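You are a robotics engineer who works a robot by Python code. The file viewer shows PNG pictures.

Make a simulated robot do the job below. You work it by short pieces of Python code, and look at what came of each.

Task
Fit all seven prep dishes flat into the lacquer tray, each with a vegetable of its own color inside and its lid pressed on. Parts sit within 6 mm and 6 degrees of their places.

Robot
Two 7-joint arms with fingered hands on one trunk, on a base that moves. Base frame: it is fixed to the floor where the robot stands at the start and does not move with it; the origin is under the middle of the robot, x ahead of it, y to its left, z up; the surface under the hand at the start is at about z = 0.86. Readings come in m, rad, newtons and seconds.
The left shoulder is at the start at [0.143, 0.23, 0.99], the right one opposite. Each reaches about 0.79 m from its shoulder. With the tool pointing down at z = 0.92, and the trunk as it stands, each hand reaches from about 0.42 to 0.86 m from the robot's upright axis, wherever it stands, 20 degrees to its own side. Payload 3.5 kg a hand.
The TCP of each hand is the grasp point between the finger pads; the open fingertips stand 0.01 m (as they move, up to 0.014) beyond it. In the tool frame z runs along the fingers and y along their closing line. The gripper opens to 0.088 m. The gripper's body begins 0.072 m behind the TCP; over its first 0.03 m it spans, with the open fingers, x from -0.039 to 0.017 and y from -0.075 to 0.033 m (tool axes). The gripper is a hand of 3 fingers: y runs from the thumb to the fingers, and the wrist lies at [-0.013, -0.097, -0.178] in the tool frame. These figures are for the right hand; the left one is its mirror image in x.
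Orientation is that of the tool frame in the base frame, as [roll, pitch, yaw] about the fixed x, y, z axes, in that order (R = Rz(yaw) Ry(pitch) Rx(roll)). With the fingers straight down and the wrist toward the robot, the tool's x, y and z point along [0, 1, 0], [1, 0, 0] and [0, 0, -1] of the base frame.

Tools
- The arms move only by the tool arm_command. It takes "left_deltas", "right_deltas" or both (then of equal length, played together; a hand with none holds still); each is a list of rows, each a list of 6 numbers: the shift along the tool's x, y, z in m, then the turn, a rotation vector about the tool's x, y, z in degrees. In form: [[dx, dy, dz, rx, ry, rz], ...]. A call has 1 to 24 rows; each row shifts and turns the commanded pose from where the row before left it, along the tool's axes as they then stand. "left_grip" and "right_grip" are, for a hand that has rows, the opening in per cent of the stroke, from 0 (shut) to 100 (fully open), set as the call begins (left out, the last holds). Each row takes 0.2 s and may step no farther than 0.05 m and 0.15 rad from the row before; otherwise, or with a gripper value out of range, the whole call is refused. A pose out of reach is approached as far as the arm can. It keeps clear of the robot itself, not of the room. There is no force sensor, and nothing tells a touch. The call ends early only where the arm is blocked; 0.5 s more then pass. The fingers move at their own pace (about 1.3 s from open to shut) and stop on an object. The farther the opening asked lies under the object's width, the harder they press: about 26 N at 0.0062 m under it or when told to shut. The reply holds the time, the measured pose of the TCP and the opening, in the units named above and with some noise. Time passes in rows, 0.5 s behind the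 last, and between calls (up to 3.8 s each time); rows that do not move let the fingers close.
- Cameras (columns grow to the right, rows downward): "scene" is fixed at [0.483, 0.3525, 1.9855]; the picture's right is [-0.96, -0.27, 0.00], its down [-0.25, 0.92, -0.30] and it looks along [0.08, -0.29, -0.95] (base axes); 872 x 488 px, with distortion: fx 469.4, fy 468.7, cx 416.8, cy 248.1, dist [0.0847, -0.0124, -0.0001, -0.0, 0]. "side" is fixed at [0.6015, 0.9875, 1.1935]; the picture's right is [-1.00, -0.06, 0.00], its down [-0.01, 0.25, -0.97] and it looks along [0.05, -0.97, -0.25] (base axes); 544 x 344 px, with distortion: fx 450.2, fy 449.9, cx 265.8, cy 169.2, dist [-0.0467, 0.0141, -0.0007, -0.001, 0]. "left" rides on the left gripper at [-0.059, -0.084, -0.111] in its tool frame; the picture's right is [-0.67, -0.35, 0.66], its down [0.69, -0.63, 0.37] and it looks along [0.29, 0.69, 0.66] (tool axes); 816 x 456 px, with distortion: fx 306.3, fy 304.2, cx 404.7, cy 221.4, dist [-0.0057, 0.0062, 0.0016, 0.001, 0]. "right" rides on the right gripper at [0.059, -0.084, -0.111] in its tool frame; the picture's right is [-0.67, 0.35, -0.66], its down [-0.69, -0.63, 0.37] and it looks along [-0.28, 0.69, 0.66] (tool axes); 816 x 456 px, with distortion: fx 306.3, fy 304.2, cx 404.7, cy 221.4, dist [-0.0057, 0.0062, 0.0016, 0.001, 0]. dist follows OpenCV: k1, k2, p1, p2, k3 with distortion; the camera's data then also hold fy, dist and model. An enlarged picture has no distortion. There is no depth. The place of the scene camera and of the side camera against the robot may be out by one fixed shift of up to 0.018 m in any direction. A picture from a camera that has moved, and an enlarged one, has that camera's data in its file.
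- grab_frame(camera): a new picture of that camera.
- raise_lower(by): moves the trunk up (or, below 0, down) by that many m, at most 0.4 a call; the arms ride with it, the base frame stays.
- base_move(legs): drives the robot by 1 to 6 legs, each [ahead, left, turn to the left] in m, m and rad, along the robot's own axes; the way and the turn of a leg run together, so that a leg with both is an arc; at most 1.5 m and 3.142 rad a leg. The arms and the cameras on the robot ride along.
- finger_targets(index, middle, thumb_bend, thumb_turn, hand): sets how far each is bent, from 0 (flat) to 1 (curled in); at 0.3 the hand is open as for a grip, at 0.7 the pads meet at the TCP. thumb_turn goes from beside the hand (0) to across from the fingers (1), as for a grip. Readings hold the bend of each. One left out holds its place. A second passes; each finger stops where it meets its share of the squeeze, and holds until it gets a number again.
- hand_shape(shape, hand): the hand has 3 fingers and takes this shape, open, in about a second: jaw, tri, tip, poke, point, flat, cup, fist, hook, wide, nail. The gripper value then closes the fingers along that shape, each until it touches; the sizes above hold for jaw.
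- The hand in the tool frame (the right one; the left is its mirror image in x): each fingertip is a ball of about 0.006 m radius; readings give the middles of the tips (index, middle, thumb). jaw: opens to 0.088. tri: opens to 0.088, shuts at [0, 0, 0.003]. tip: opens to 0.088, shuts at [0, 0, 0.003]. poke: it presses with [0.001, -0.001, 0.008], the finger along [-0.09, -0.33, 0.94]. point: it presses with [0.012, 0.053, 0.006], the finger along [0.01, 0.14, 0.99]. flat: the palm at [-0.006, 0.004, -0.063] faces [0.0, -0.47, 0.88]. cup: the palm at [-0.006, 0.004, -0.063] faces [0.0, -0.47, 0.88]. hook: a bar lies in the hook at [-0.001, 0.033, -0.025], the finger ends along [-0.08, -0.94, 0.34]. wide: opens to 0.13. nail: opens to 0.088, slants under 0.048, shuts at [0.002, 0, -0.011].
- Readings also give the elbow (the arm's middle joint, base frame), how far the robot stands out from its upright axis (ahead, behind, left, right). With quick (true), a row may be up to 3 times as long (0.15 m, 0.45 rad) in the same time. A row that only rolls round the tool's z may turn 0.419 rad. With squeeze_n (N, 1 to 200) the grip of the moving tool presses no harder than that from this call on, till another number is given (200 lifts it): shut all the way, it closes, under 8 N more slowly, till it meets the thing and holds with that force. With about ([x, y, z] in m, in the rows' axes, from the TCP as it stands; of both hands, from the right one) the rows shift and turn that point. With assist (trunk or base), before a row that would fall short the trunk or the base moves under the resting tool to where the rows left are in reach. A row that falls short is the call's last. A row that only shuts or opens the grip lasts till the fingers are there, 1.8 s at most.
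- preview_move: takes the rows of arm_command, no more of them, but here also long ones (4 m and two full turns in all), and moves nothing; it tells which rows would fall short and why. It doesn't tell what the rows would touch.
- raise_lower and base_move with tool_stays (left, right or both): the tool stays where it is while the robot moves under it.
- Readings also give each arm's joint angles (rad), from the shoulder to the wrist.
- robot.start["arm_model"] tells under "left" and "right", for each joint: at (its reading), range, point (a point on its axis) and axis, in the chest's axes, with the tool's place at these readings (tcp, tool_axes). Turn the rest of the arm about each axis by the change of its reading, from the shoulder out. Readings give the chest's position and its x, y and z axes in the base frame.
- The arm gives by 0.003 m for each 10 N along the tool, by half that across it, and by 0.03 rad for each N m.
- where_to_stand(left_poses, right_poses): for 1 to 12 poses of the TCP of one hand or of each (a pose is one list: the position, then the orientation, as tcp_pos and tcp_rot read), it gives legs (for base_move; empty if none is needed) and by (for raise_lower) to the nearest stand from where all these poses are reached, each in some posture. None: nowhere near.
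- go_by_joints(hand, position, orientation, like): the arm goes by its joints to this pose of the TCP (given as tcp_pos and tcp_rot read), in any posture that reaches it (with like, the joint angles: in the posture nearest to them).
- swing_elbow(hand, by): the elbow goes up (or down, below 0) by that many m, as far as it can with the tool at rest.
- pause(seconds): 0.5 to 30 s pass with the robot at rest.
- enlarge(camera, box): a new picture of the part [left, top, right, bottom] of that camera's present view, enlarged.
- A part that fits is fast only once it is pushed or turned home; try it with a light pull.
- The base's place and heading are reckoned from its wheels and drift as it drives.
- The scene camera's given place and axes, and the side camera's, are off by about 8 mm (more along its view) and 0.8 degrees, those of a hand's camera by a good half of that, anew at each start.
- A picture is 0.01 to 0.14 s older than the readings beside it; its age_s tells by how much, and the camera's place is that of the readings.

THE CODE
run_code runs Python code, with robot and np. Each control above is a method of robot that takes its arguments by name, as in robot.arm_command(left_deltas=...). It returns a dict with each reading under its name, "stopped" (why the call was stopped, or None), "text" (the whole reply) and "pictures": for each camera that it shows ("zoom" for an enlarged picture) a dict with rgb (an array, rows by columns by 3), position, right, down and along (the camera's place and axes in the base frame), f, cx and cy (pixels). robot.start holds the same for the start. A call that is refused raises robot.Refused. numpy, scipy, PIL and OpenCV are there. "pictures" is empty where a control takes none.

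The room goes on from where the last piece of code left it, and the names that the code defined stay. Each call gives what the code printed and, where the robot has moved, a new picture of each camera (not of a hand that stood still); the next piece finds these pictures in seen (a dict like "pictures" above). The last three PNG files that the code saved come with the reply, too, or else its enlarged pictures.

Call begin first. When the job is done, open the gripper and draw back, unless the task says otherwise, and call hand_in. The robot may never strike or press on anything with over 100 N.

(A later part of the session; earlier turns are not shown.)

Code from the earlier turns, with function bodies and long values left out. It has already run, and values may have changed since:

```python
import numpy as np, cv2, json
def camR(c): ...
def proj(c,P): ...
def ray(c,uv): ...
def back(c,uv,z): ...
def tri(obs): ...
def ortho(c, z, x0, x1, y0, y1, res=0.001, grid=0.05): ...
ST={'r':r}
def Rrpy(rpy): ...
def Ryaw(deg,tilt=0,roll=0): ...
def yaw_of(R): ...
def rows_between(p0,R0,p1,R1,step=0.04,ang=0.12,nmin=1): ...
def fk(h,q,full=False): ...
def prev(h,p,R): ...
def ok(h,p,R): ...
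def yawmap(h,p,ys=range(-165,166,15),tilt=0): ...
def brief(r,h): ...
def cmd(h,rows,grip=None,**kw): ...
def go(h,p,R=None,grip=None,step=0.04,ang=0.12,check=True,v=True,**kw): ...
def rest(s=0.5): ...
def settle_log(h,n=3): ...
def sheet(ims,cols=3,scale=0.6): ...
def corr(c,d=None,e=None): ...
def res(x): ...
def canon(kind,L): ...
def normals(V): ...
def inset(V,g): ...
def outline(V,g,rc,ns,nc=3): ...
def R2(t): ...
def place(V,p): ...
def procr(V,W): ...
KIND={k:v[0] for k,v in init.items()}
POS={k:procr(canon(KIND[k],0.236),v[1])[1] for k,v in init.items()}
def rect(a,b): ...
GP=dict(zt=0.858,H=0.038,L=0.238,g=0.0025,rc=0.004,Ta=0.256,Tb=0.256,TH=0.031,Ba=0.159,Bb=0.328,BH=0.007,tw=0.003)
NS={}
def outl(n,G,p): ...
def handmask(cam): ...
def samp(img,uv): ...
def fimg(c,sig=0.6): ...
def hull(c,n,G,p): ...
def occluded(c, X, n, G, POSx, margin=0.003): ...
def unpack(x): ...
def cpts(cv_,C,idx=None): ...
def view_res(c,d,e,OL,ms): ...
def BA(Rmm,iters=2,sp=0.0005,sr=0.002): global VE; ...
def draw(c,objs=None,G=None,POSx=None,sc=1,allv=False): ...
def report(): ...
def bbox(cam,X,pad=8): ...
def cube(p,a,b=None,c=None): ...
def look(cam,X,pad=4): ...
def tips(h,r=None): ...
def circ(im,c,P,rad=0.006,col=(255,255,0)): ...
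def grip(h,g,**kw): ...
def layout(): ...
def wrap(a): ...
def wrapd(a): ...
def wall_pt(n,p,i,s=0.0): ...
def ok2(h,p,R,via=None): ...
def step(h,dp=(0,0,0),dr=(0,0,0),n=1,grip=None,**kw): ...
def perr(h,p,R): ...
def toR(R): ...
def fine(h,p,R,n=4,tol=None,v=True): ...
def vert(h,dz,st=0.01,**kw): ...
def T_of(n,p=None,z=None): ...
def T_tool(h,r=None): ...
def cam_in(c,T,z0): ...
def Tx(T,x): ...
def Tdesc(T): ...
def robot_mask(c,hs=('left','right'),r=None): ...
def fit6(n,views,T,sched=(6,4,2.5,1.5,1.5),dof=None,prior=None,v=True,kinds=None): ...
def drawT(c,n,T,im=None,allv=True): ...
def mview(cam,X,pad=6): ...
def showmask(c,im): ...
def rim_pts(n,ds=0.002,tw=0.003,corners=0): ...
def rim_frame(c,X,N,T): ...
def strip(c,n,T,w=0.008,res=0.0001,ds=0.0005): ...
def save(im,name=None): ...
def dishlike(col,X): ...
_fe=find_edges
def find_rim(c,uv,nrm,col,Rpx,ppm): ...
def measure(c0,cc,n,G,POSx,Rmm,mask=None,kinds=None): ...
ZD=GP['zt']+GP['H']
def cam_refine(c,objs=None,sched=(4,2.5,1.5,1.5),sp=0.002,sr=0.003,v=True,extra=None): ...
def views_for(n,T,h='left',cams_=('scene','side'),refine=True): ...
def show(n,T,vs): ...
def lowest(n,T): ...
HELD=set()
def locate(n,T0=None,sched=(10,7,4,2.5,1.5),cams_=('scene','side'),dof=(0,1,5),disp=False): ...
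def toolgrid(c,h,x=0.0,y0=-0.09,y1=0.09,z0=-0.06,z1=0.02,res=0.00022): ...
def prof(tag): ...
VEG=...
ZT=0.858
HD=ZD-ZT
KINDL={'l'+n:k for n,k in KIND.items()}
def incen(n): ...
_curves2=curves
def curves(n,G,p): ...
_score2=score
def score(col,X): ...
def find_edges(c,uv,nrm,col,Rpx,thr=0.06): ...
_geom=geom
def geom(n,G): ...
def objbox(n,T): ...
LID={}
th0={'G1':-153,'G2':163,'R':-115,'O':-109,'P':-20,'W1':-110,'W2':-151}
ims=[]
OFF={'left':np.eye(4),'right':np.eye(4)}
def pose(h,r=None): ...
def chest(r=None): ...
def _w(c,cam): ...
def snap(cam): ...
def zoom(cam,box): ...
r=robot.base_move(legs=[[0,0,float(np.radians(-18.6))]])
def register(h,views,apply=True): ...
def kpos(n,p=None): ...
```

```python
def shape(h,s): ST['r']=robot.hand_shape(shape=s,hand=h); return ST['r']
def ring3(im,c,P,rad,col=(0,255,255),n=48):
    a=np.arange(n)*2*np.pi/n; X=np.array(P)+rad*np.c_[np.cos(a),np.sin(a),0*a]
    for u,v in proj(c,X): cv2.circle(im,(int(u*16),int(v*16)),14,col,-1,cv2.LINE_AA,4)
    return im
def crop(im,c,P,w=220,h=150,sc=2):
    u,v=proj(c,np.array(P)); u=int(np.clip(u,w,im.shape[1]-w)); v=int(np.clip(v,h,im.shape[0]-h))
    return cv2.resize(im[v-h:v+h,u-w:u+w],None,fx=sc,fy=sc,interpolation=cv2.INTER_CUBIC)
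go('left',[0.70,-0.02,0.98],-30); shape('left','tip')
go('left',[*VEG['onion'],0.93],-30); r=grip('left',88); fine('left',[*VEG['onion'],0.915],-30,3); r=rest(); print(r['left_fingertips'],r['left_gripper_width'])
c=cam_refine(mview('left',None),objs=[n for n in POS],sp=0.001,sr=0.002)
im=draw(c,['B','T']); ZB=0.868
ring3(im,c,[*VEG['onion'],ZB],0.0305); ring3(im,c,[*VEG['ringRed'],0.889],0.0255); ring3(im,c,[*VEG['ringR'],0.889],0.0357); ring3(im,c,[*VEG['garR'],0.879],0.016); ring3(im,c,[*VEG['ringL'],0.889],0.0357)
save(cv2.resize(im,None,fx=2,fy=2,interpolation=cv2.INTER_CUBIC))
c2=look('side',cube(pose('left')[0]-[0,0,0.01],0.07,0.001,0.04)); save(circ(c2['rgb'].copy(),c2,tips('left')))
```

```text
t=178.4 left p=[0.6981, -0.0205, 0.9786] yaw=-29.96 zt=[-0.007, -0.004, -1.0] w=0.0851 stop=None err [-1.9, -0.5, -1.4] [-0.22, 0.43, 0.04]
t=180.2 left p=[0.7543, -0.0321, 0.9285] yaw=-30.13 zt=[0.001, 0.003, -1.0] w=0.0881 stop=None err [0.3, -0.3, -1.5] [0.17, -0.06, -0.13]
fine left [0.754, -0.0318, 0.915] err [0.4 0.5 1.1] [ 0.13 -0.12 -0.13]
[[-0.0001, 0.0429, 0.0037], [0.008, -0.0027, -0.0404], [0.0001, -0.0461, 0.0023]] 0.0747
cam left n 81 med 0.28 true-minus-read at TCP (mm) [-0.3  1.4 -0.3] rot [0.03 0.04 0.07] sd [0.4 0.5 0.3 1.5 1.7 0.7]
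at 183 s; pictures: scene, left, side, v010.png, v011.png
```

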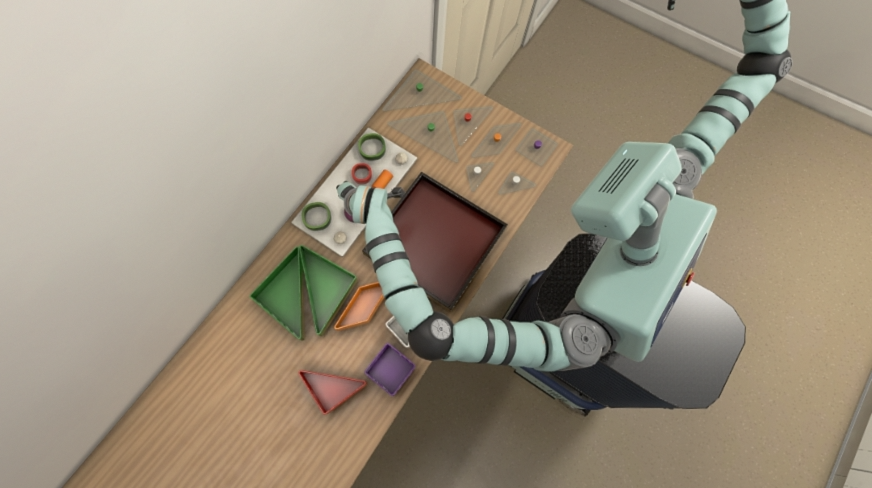

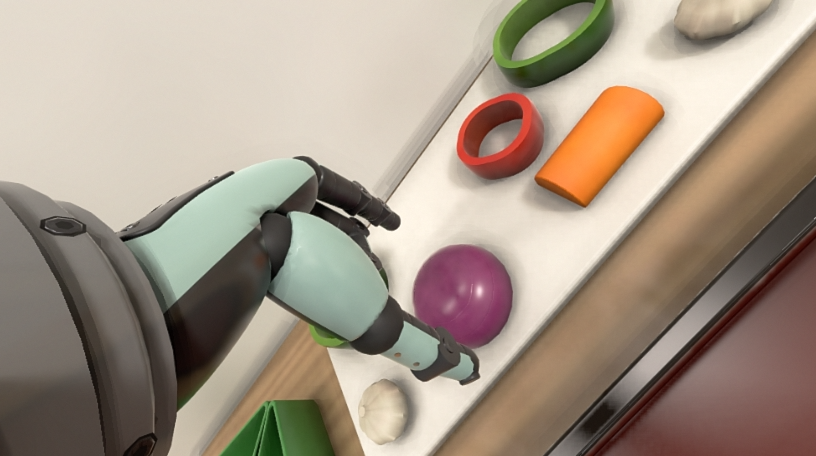

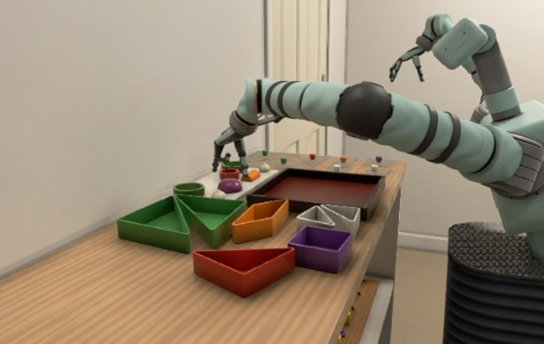

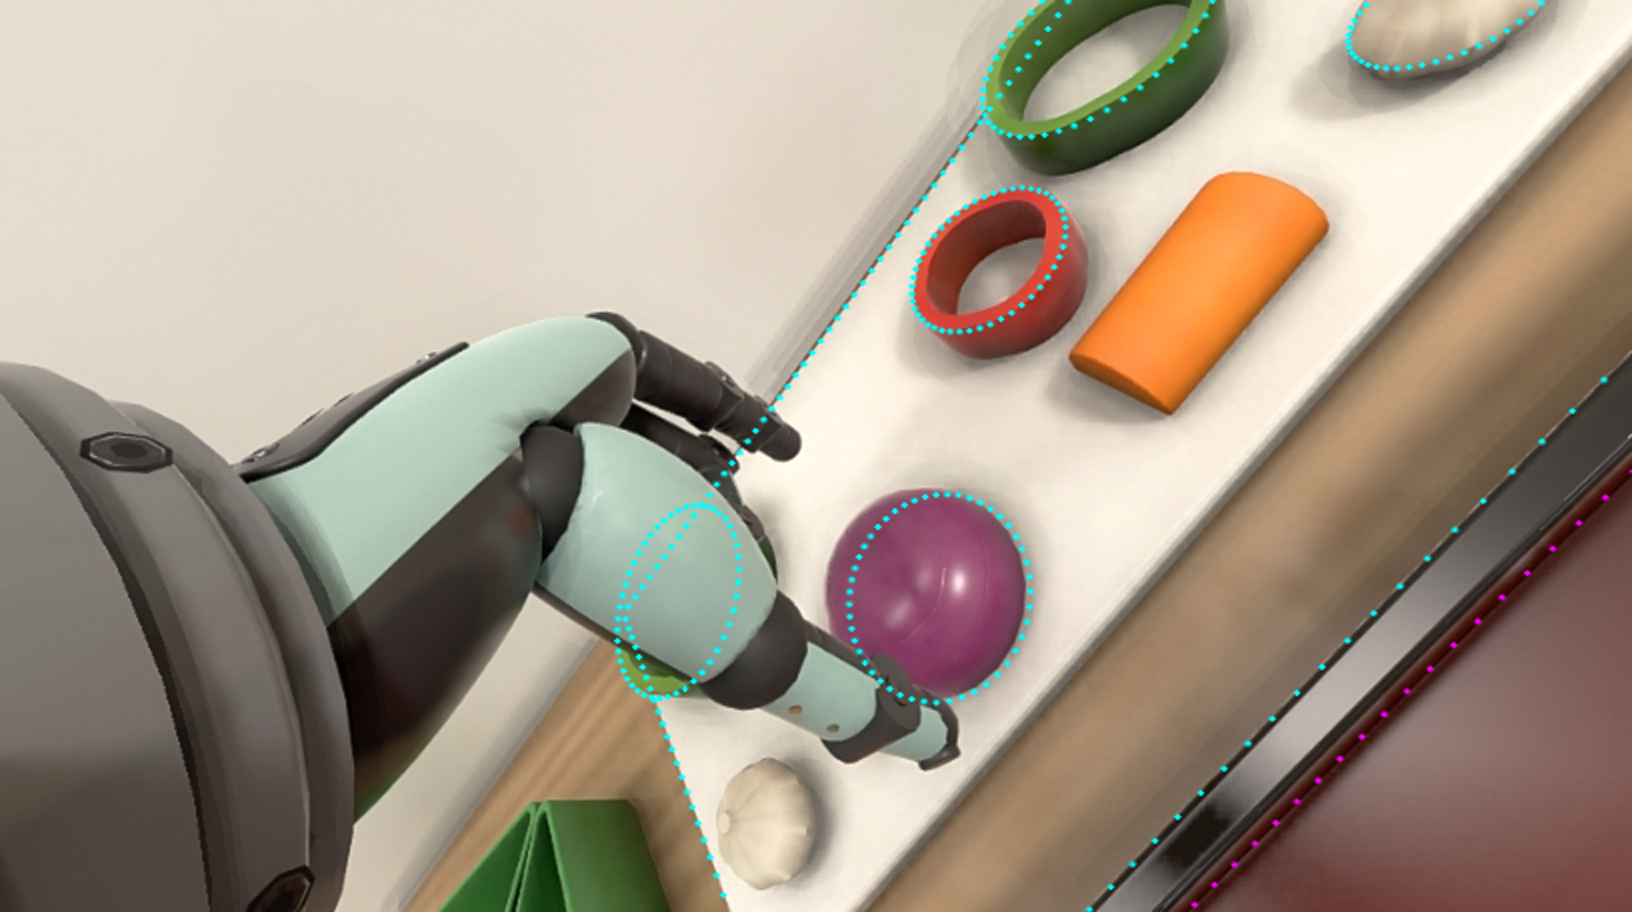

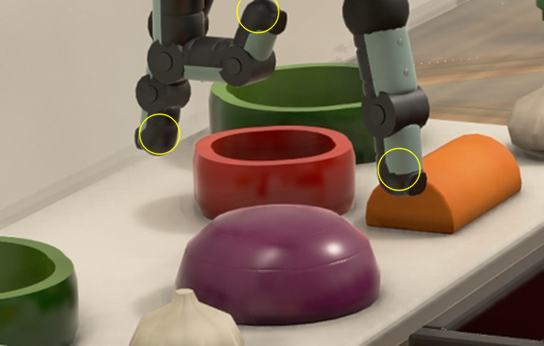

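```python
def sidez(P,a=0.06,b=0.035): 
    c=look('side',cube(P,a,0.001,b)); return c['rgb']
def handz(h,a=0.035): return look(h,cube(pose(h)[0]-[0,0,0.005],a,a,0.01))['rgb']
step('left',(0.0005,-0.001,0)); vert('left',-0.035); print(brief(ST['r'],'left'))
r=grip('left',0,squeeze_n=12); r=rest(); print(brief(r,'left'),r['left_fingertips'])
a=sidez(pose('left')[0]); vert('left',0.012,0.004); r=rest(1.0); print(brief(r,'left'),r['left_fingertips'])
save(sheet([a,sidez(pose('left')[0]),handz('left')],3,1))
```

```text
t=185.0 left p=[0.754, -0.031, 0.8817] yaw=-30.13 zt=[0.002, 0.002, -1.0] w=0.0747 stop=None
t=187.0 left p=[0.7556, -0.0328, 0.8819] yaw=-30.13 zt=[0.002, 0.001, -1.0] w=0.0495 stop=None [[0.0005, 0.0299, 0.0028], [0.0081, -0.0032, -0.0468], [0.0003, -0.0326, 0.0025]]
t=189.0 left p=[0.7552, -0.0331, 0.894] yaw=-30.13 zt=[0.002, 0.001, -1.0] w=0.0496 stop=None [[0.0005, 0.0299, 0.0028], [0.0075, -0.0023, -0.0499], [0.0003, -0.0326, 0.0025]]
at 189 s; pictures: scene, left, side, v012.png
```

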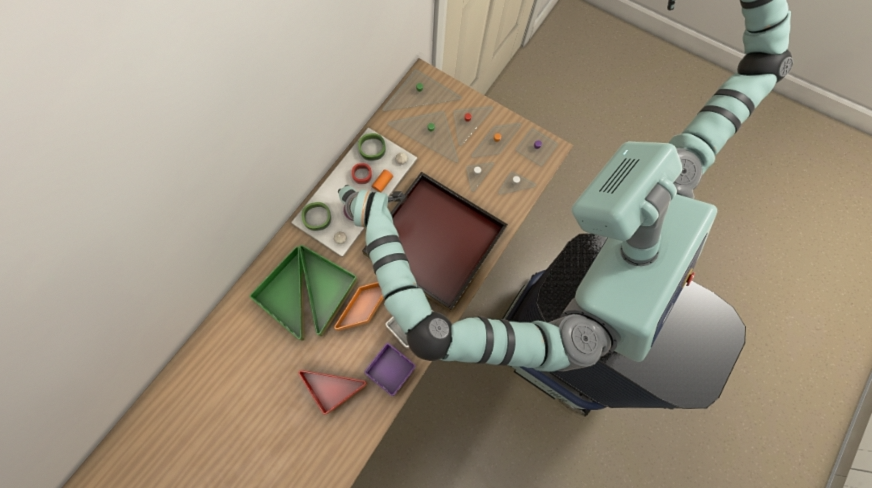

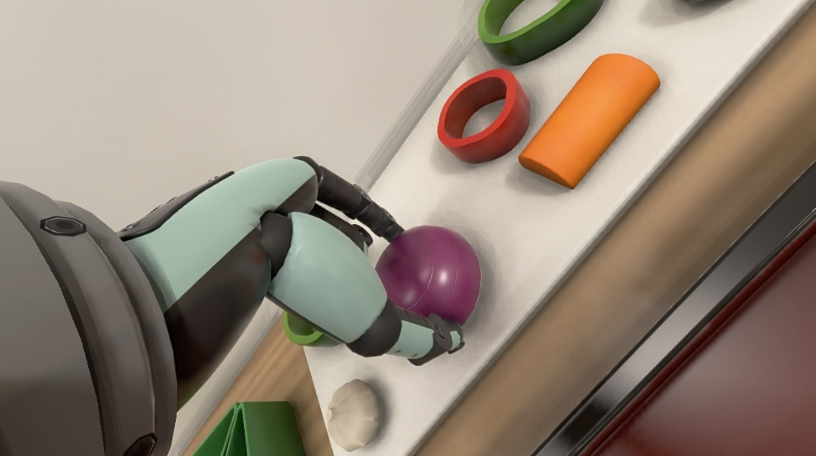

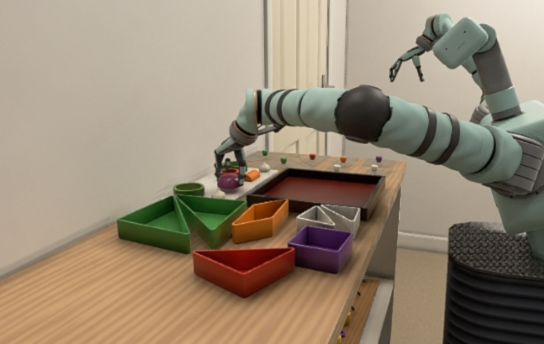

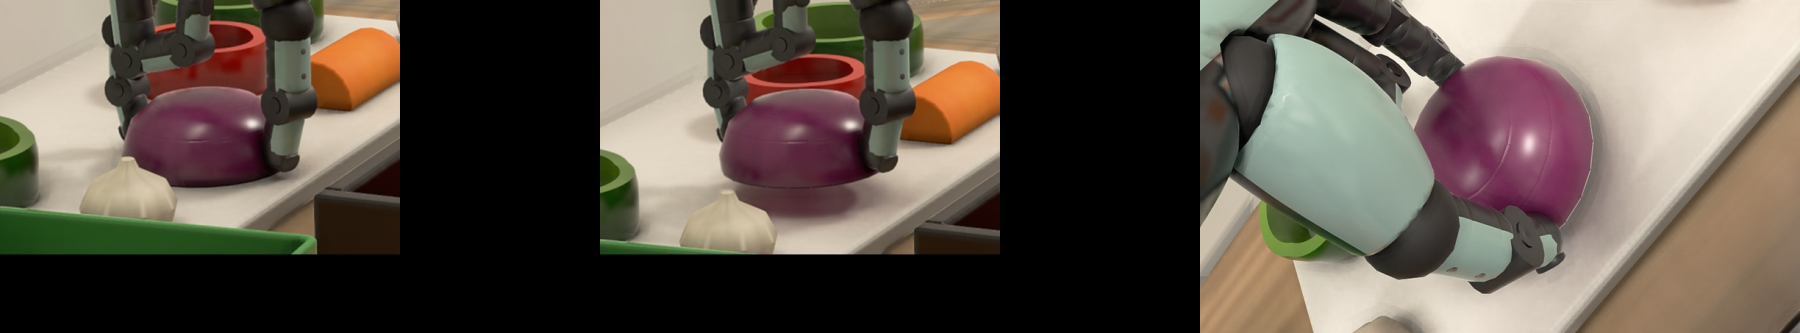

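```python
def carry(h,xy,psi,z=0.945,step_=0.02,ang=0.07):
    p,R=pose(h)
    if p[2]<z-0.003: vert(h,z-p[2],0.012)
    go(h,[xy[0],xy[1],z],psi,step=step_,ang=ang,v=False)
def dirv(deg): return np.array([np.cos(np.radians(deg)),np.sin(np.radians(deg))])
def align(h,p,psi,n=3,objs=None):
    """settle at p, then take out the offset that the hand camera sees"""
    fine(h,p,psi,n,v=False); rest(); c=cam_refine(mview(h,None),objs=objs,sp=0.0015,sr=0.002)
    e=pose(h)[0]+c['dtcp']-np.array(p); step(h,-e); print('aligned by',np.round(-e*1000,1)); return c
psi=np.degrees(POS['P'][2])+135; xy=POS['P'][:2]+0.0014*dirv(psi)
carry('left',xy,psi); align('left',[*xy,0.92],psi); r=ST['r']; print(brief(r,'left'),r['left_fingertips'])
vert('left',-0.025,0.006); rest(); a=handz('left',0.05)
vert('left',0.8775-0.895,0.005); r=rest(); print(brief(r,'left'),r['left_fingertips'])
save(sheet([a,handz('left',0.05)],2,1))
```

```text
cam left n 228 med 0.29 true-minus-read at TCP (mm) [1.3 0.7 1.4] rot [ 0.04 -0.11  0.08] sd [0.2 0.2 0.2 1.1 1.1 1.1]
aligned by [-1.6 -0.8 -2.7]
t=197.5 left p=[0.5593, 0.3157, 0.9182] yaw=22.70 zt=[0.003, 0.004, -1.0] w=0.0492 stop=None [[0.0003, 0.0291, 0.003], [0.0075, -0.0023, -0.0499], [0.0, -0.0329, 0.0034]]
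t=201.2 left p=[0.5577, 0.3157, 0.8765] yaw=22.24 zt=[0.002, -0.001, -1.0] w=0.0494 stop=None [[0.0003, 0.0291, 0.003], [0.0075, -0.0023, -0.0499], [0.0, -0.0329, 0.0034]]
at 201 s; pictures: scene, left, side, v013.png
```

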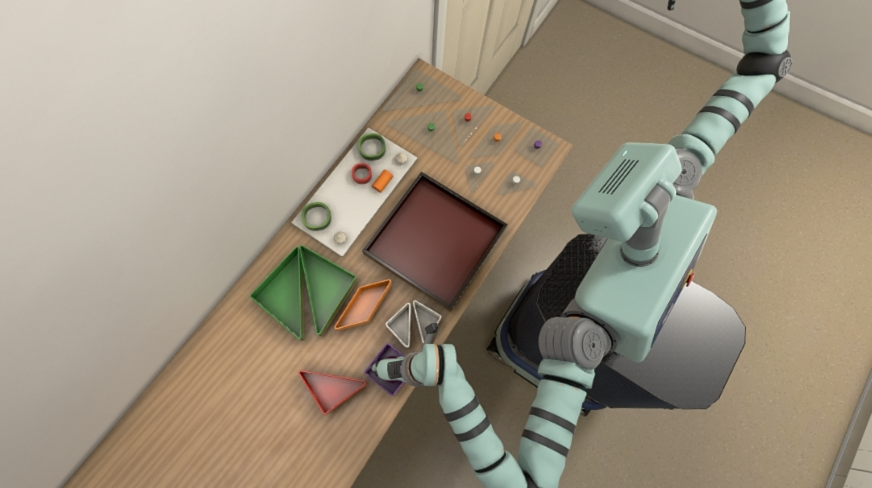

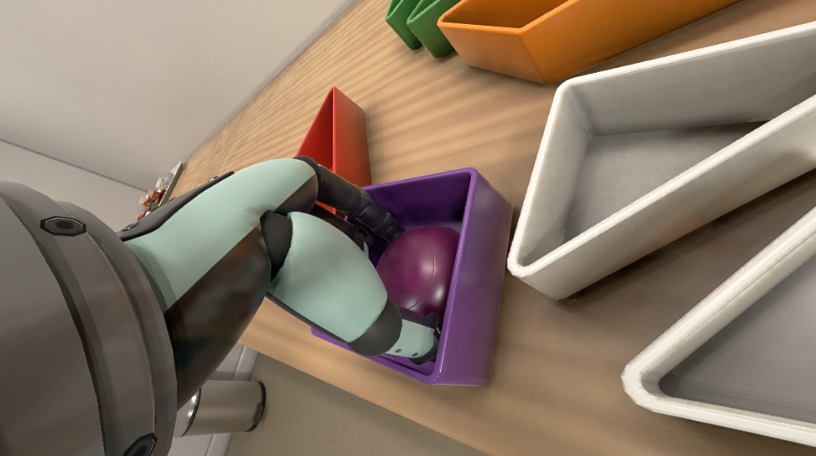

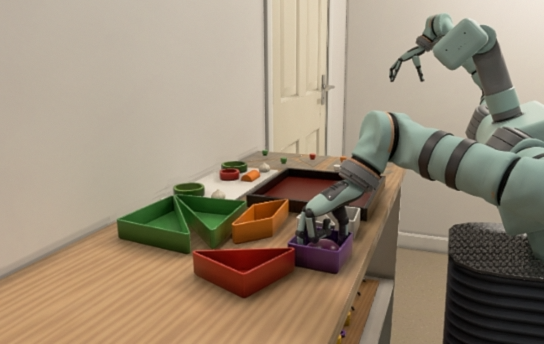

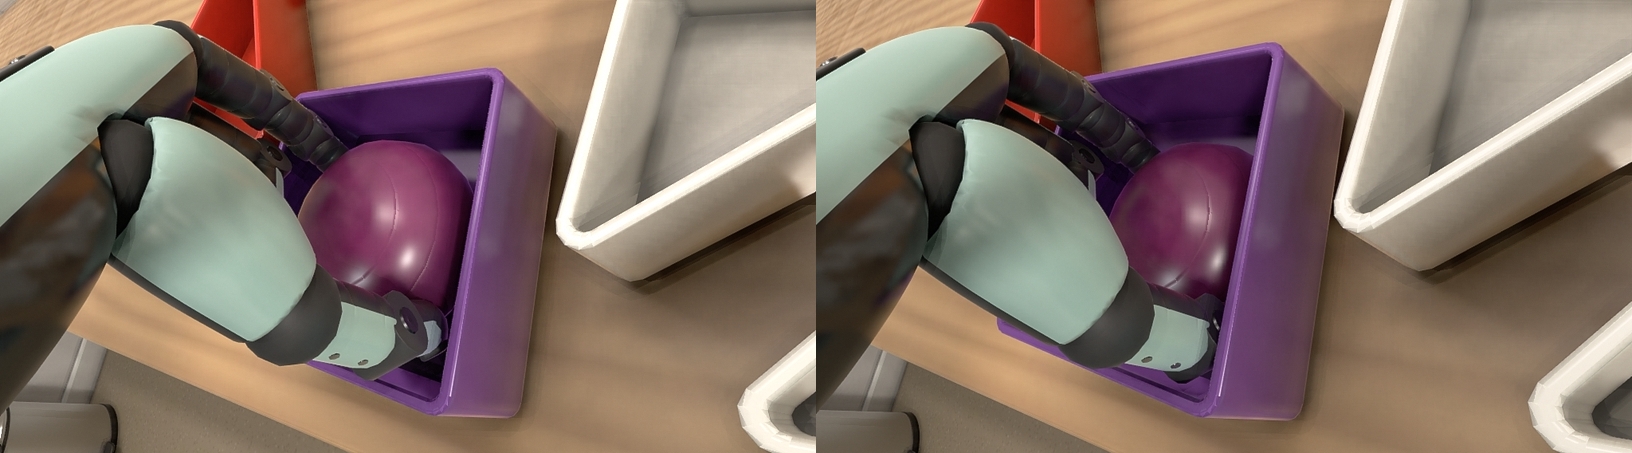

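```python
r=grip('left',72); r=rest(); print(r['left_fingertips']); vert('left',0.07,0.008)
for y in (-108.5,-105,-102,71.5,68,65): print(y,ok2('left',[*VEG['carrot'],0.88],Ryaw(y))[:60],'|',ok2('left',[*POS['O'][:2],0.875],Ryaw(y))[:60])
carry('left',[0.68,0.05],-40,0.96,0.04,0.12)
T=locate('P'); save(sheet([look('scene',objbox('P',T),10)['rgb'],look('side',objbox('P',T),10)['rgb']],2,1))
```

```text
[[0.0001, 0.0379, 0.003], [0.0081, -0.0031, -0.0397], [0.0007, -0.0393, 0.0034]]
-108.5 left hand would fall short: row 8, 9 (row 8: the arm is stre | left hand would fall short: row 8, 9 (row 8: joint 5 at its 
-105 left hand would fall short: row 8 (row 8: the arm is stretch | left hand would fall short: row 8 (row 8: joint 5 at its end
-102 every row is in reach | every row is in reach
71.5 left hand would fall short: row 5, 6 (row 5: the arm is stre | every row is in reach
68 left hand would fall short: row 5, 6 (row 5: the arm is stre | every row is in reach
65 left hand would fall short: row 5, 6 (row 5: the arm is stre | every row is in reach
fit P xyz=[0.5586, 0.3152, 0.8972] th=-112.29 tiltvec=[0.0, 0.0] n [42, 68] med 0.35 sd [0.1  0.11 0.  ] [0.  0.  0.2]
at 209 s; pictures: scene, left, side, v014.png
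```

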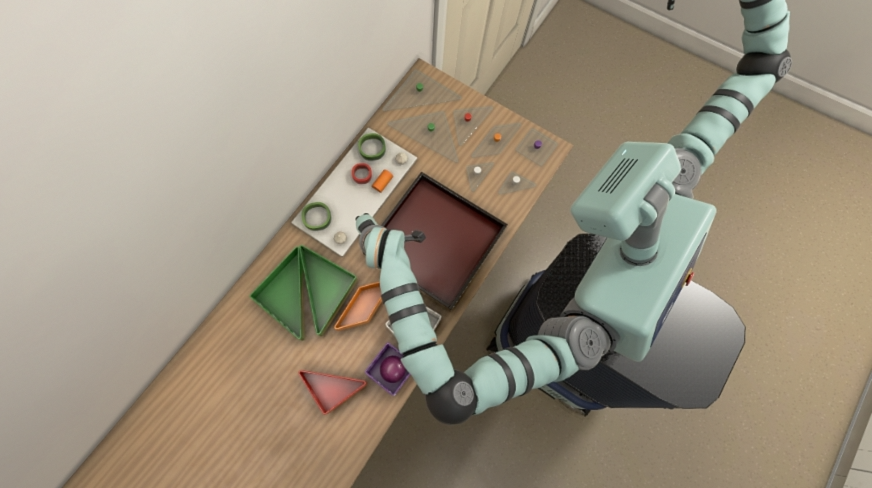

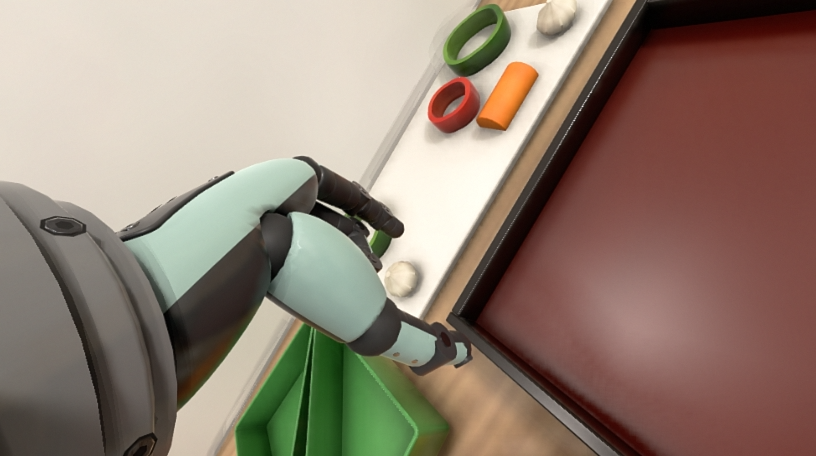

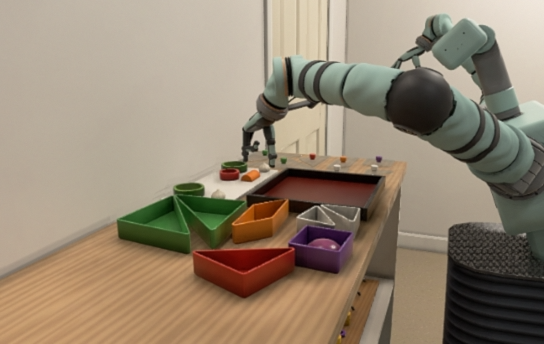

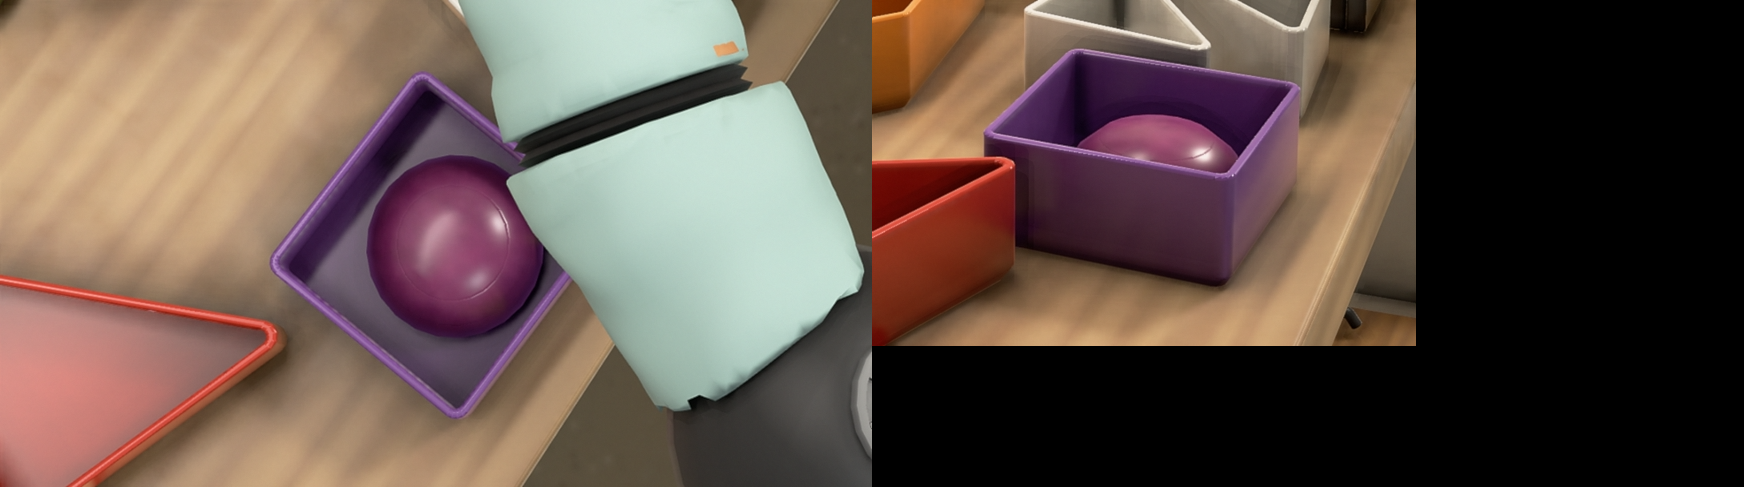

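```python
ALLO=lambda:[n for n in POS if n not in HELD]
carry('left',VEG['carrot'],-101,0.94,0.04,0.12); grip('left',76)
c=align('left',[*VEG['carrot'],0.91],-101,objs=ALLO())
im=draw(c,['B','T']); d=dirv(-108.5); e=dirv(-18.5)
for s in np.linspace(-1,1,15):
    for X in (s*0.0275*d+0.015*e,s*0.0275*d-0.015*e,0.0275*d+s*0.015*e,-0.0275*d+s*0.015*e): ring3(im,c,[*(VEG['carrot']+X),0.868],0,n=1)
ring3(im,c,[*VEG['garR'],0.879],0.016)
save(cv2.resize(im,None,fx=1.6,fy=1.6,interpolation=cv2.INTER_CUBIC)); print(ST['r']['left_fingertips'])
```

```text
cam left n 131 med 0.27 true-minus-read at TCP (mm) [-0.1 -1.   1.3] rot [ 0.01 -0.04  0.08] sd [0.3 0.3 0.4 0.9 1.4 1. ]
aligned by [ 0.3 -0.  -3.8]
[[0.0005, 0.0391, 0.003], [0.0081, -0.0031, -0.0397], [0.0003, -0.0399, 0.0028]]
at 216 s; pictures: scene, left, side, v015.png
```

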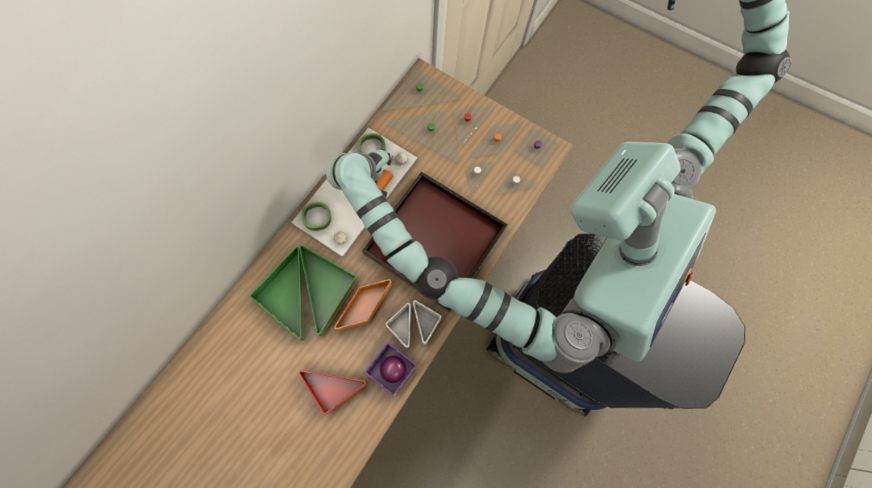

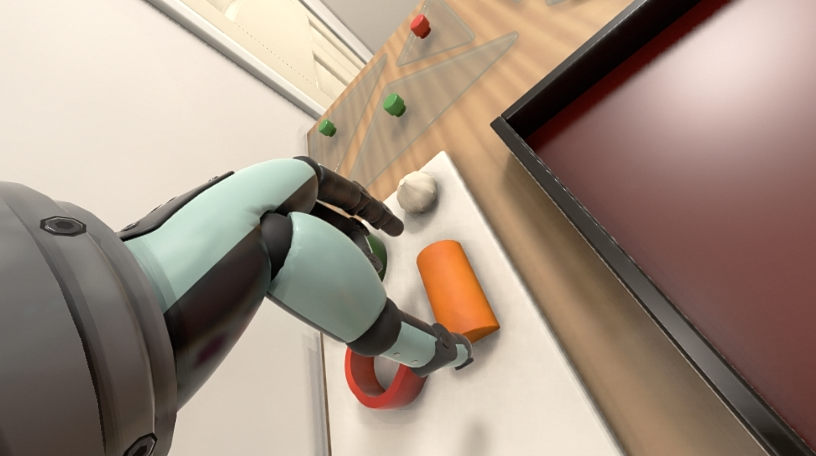

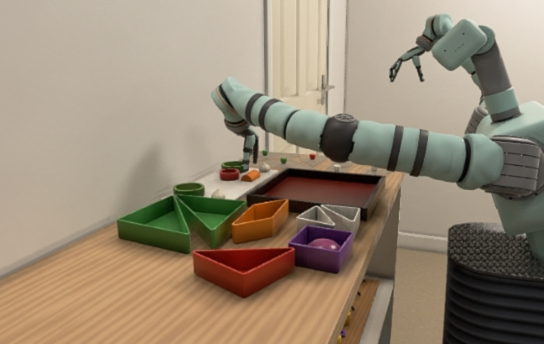

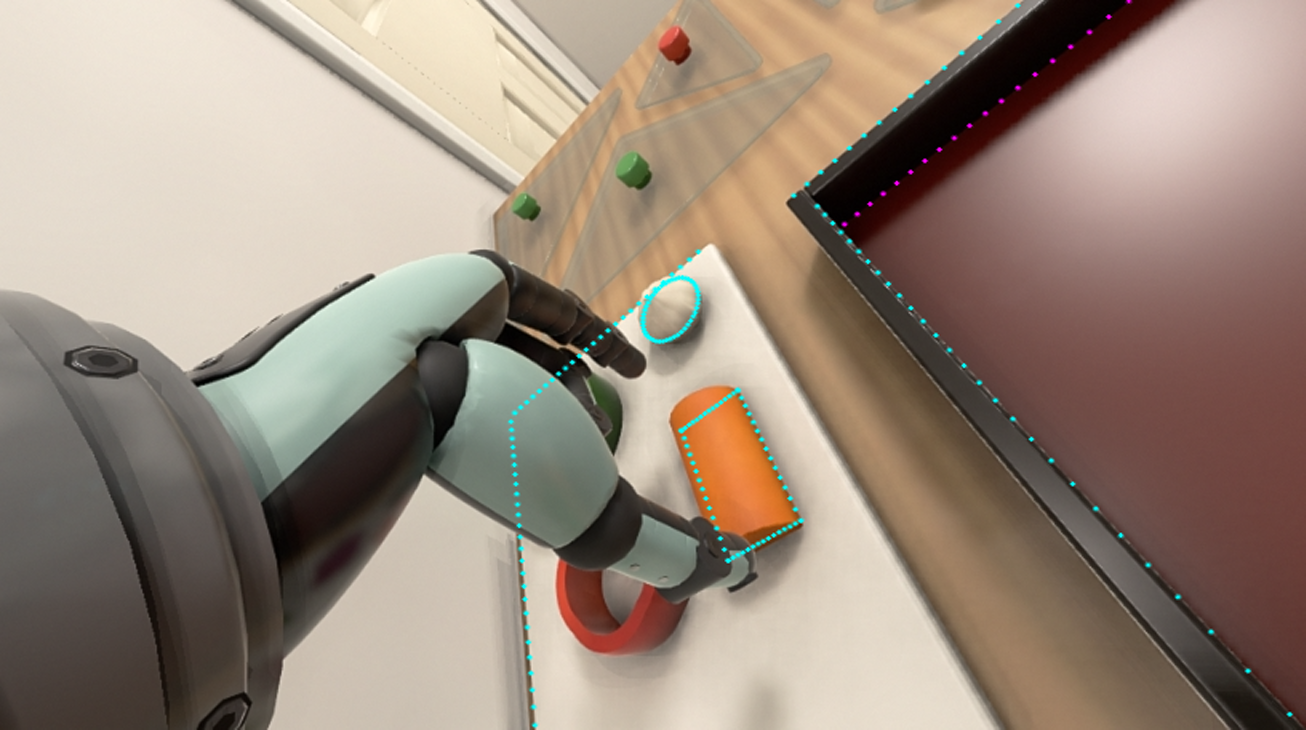

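```python
vert('left',-0.030,0.006); r=rest(); print(brief(r,'left')); c=cam_refine(mview('left',None),objs=ALLO(),sp=0.0015,sr=0.002); print('true z',pose('left')[0][2]+c['dtcp'][2])
r=grip('left',0,squeeze_n=12); r=rest(); print(brief(r,'left'),r['left_fingertips'])
a=handz('left'); vert('left',0.012,0.004); r=rest(1.0); print(brief(r,'left'),r['left_fingertips'])
save(sheet([a,handz('left'),sidez(pose('left')[0],0.04,0.03)],3,1))
```

```text
t=217.4 left p=[0.7116, -0.1297, 0.8792] yaw=-100.78 zt=[-0.005, -0.001, -1.0] w=0.0669 stop=None
cam left n 88 med 0.46 true-minus-read at TCP (mm) [-0.2  0.6 -1.2] rot [ 0.04 -0.01  0.07] sd [0.4 0.4 0.8 1.4 1.5 1.6]
true z 0.8780209229477249
t=218.6 left p=[0.7124, -0.1294, 0.8786] yaw=-100.77 zt=[-0.006, -0.003, -1.0] w=0.0511 stop=None [[0.0005, 0.03, 0.003], [0.0082, -0.0032, -0.0423], [-0.0001, -0.0326, 0.0031]]
t=220.7 left p=[0.7136, -0.1292, 0.891] yaw=-100.78 zt=[-0.005, -0.001, -1.0] w=0.0489 stop=None [[0.0005, 0.03, 0.003], [0.0077, -0.0019, -0.0492], [0.0005, -0.0319, 0.0031]]
at 221 s; pictures: scene, left, side, v016.png
```

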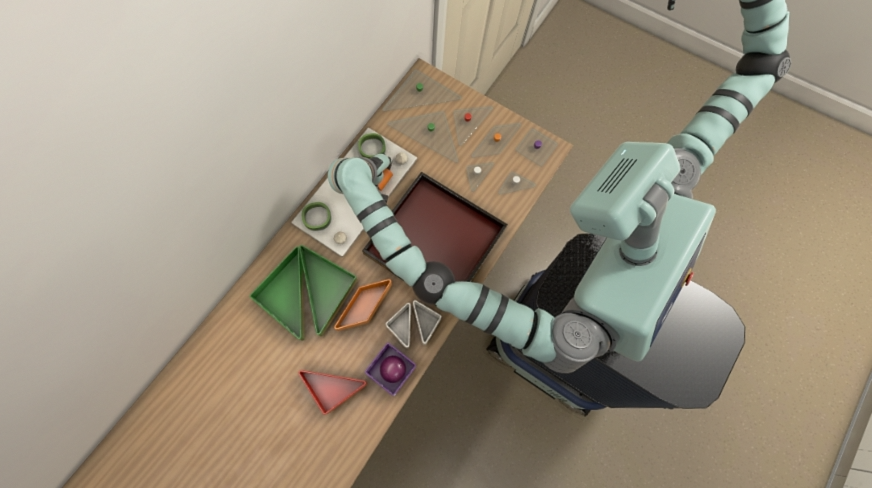

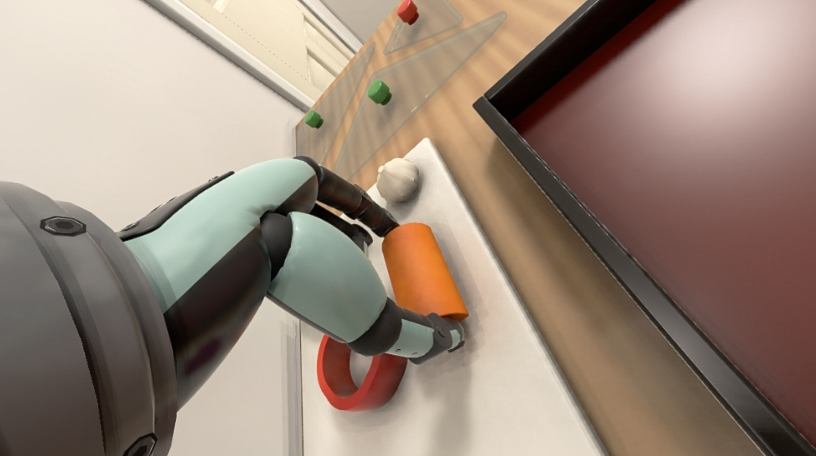

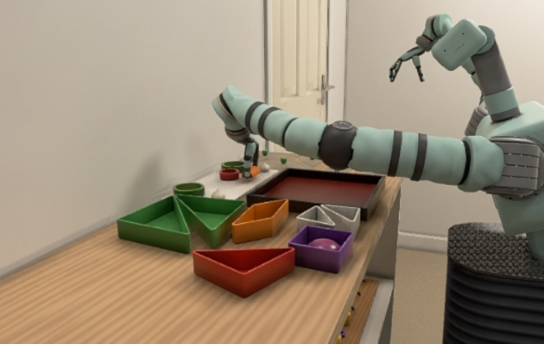

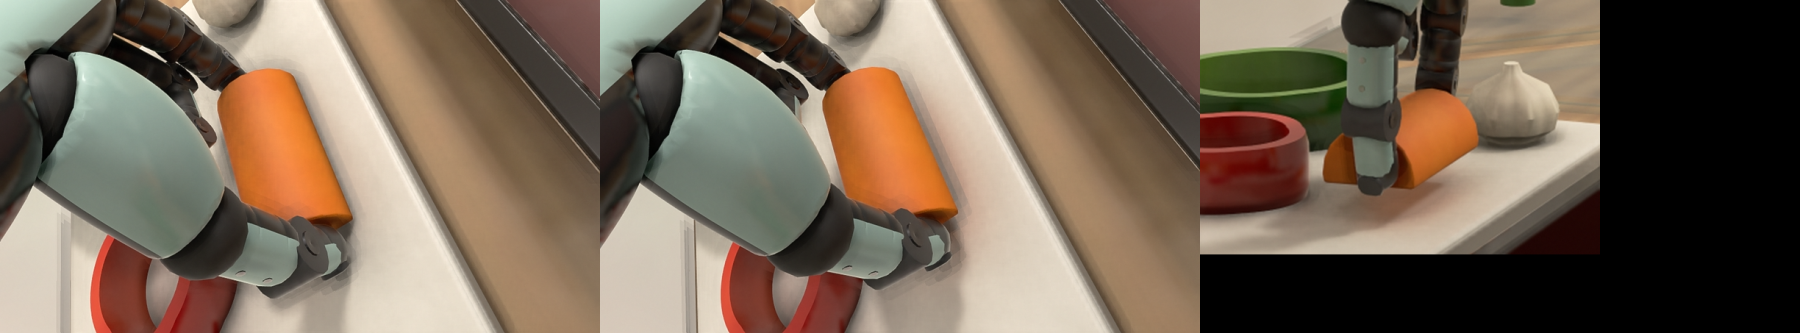

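```python
carry('left',[0.68,0.0],-95,0.94); psi=-101; xy=POS['O'][:2]-0.0005*dirv(psi)-0.001*dirv(psi+90)
carry('left',xy,psi,0.94); align('left',[*xy,0.915],psi)
vert('left',-0.025,0.006); rest(); a=handz('left',0.05)
vert('left',0.8745-0.89,0.005); r=rest(); print(brief(r,'left'),r['left_fingertips']); b=handz('left',0.05)
r=grip('left',66); r=rest(); print(r['left_fingertips']); vert('left',0.06,0.008); rest()
save(sheet([a,b,handz('left',0.06)],3,1))
```

```text
cam left n 223 med 0.52 true-minus-read at TCP (mm) [ 0.2 -0.4 -0.5] rot [-0.15 -0.03  0.04] sd [0.2 0.3 0.3 0.8 1.  1. ]
aligned by [ 0.1 -0.9 -1.6]
t=235.3 left p=[0.6596, 0.1925, 0.875] yaw=-101.18 zt=[-0.004, 0.001, -1.0] w=0.0484 stop=None [[-0.0001, 0.029, 0.0039], [0.0074, -0.0015, -0.0496], [-0.0008, -0.0326, 0.0029]]
[[-0.0002, 0.0346, 0.0043], [0.0088, -0.0023, -0.0425], [0.0006, -0.0365, 0.0031]]
at 240 s; pictures: scene, left, side, v017.png
```

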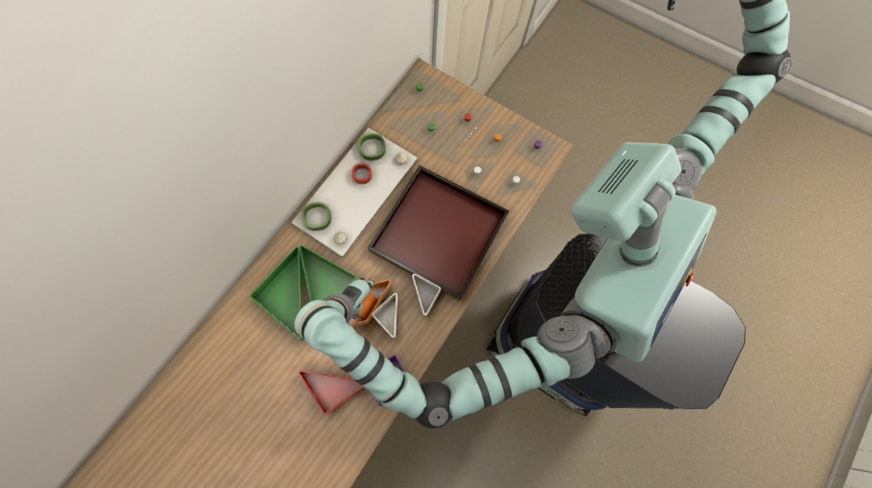

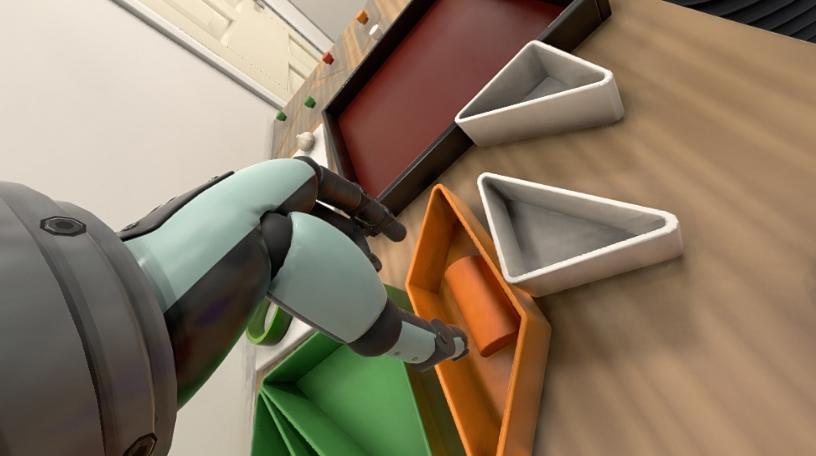

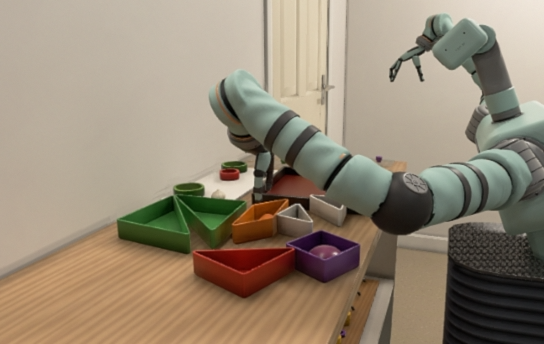

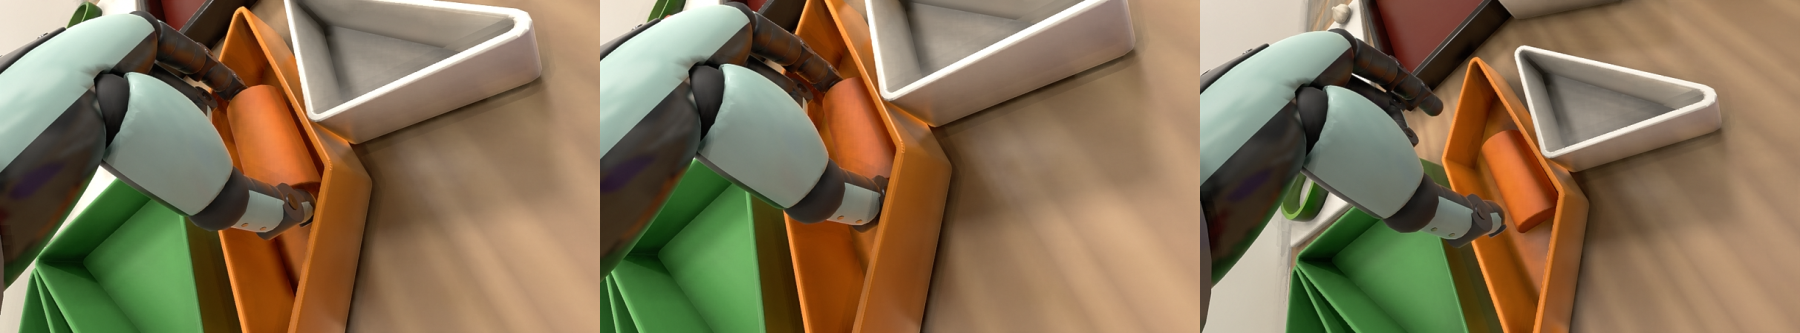

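```python
r=ST['r']; print(r['left_elbow'],r['left_joint angles'],r['chest position'],r['trunk travel left (down, up)'])
a=sidez([0.53,0.25,0.92],0.13,0.07)
r=robot.swing_elbow(hand='left',by=0.15); ST['r']=r; print(r['stopped'],r['left_elbow'],r['left_joint angles'],brief(r,'left'))
save(sheet([a,sidez([0.53,0.25,0.92],0.13,0.07)],2,1.5))
```

```text
[0.4456, 0.3665, 0.974] [1.309, 1.365, -0.267, 1.255, 2.866, -2.381, -0.15] [0.0811, -0.0279, 0.9772] [-0.075, 0.38]
None [0.4454, 0.3669, 0.98] [1.332, 1.4, -0.335, 1.257, 2.871, -2.323, -0.206] t=240.6 left p=[0.6599, 0.1905, 0.9372] yaw=-100.83 zt=[-0.003, 0.003, -1.0] w=0.0597 stop=None
at 241 s; pictures: scene, side, v018.png
```

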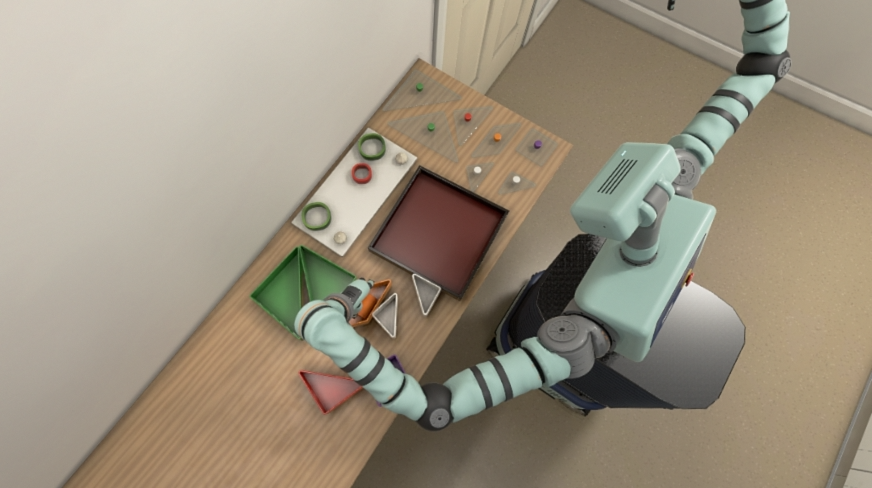

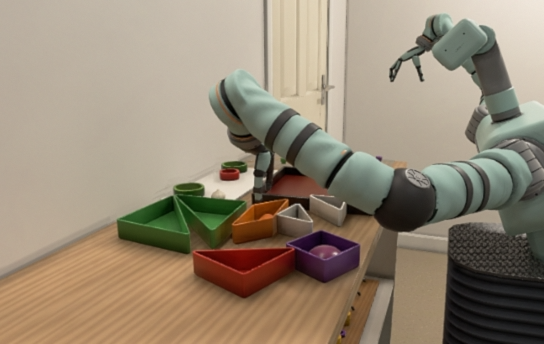

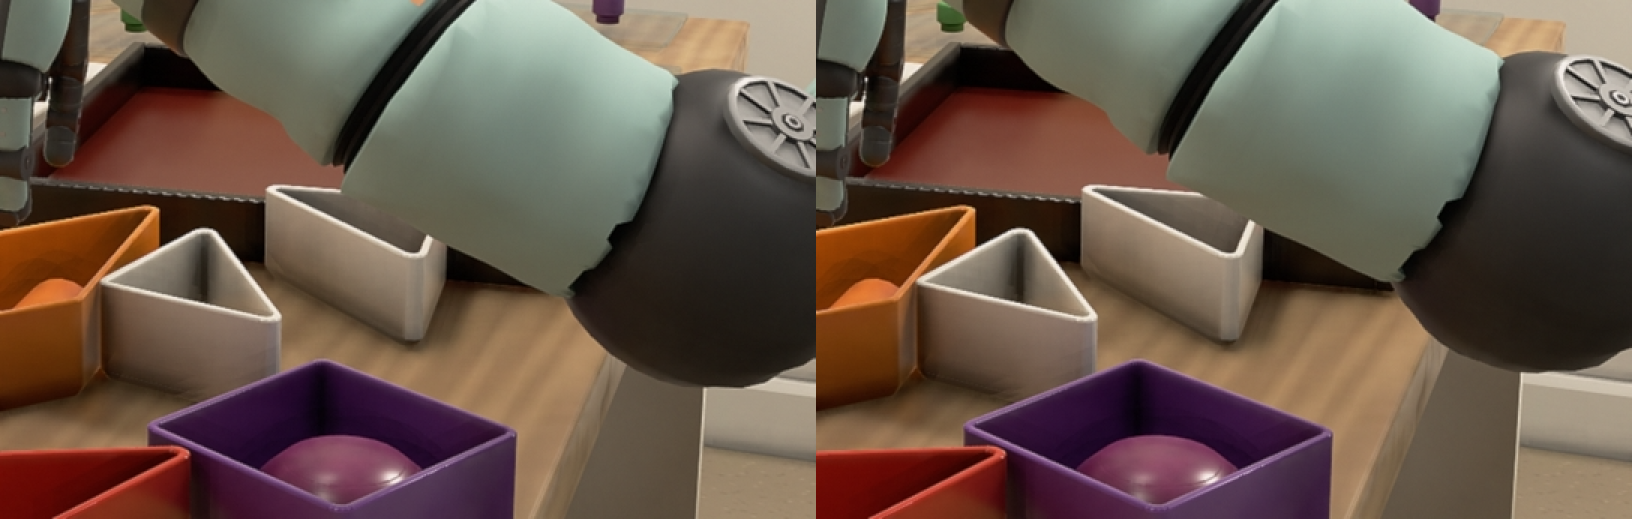

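```python
def el(h): 
    r=ST['r']; return f"elbow={r[h+'_elbow']} q={r[h+'_joint angles']}"
vert('left',0.07,0.01); print(el('left'))
for y in (-85,-70,-50,-25):
    p=pose('left')[0]; go('left',p,y,v=False); print(y,el('left'))
go('left',[0.58,0.50,1.06],0); print(el('left'))
save(sheet([look('scene',cube([0.58,0.2,0.88],0.2,0.22,0.01))['rgb'],look('scene',cube([0.52,-0.08,0.88],0.2,0.2,0.01))['rgb']],2,1))
save(ortho(corr(snap('scene')),ZD,0.33,0.83,-0.27,0.48,res=0.0005))
```

```text
elbow=[0.4454, 0.3669, 0.98] q=[1.33, 1.4, -0.333, 1.251, 2.873, -2.327, -0.208]
-85 elbow=[0.4263, 0.3901, 0.9786] q=[1.178, 1.461, -0.213, 1.395, 2.658, -2.049, -0.124]
-70 elbow=[0.4079, 0.4089, 0.9813] q=[1.059, 1.538, -0.148, 1.522, 2.489, -1.826, 0.023]
-50 elbow=[0.3827, 0.4181, 1.0028] q=[0.93, 1.656, -0.113, 1.676, 2.283, -1.574, 0.304]
-25 elbow=[0.3663, 0.4295, 1.035] q=[0.937, 1.782, -0.201, 1.84, 2.032, -1.449, 0.812]
t=248.1 left p=[0.5819, 0.5036, 1.0606] yaw=-0.11 zt=[0.001, -0.008, -1.0] w=0.0598 stop=None err [1.9, 3.6, 0.6] [-0.46, -0.03, -0.11]
elbow=[0.2353, 0.4465, 1.1095] q=[1.552, 2.318, -0.965, 1.251, 2.515, -1.642, 0.332]
at 248 s; pictures: scene, left, side, v019.png, v020.png
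```

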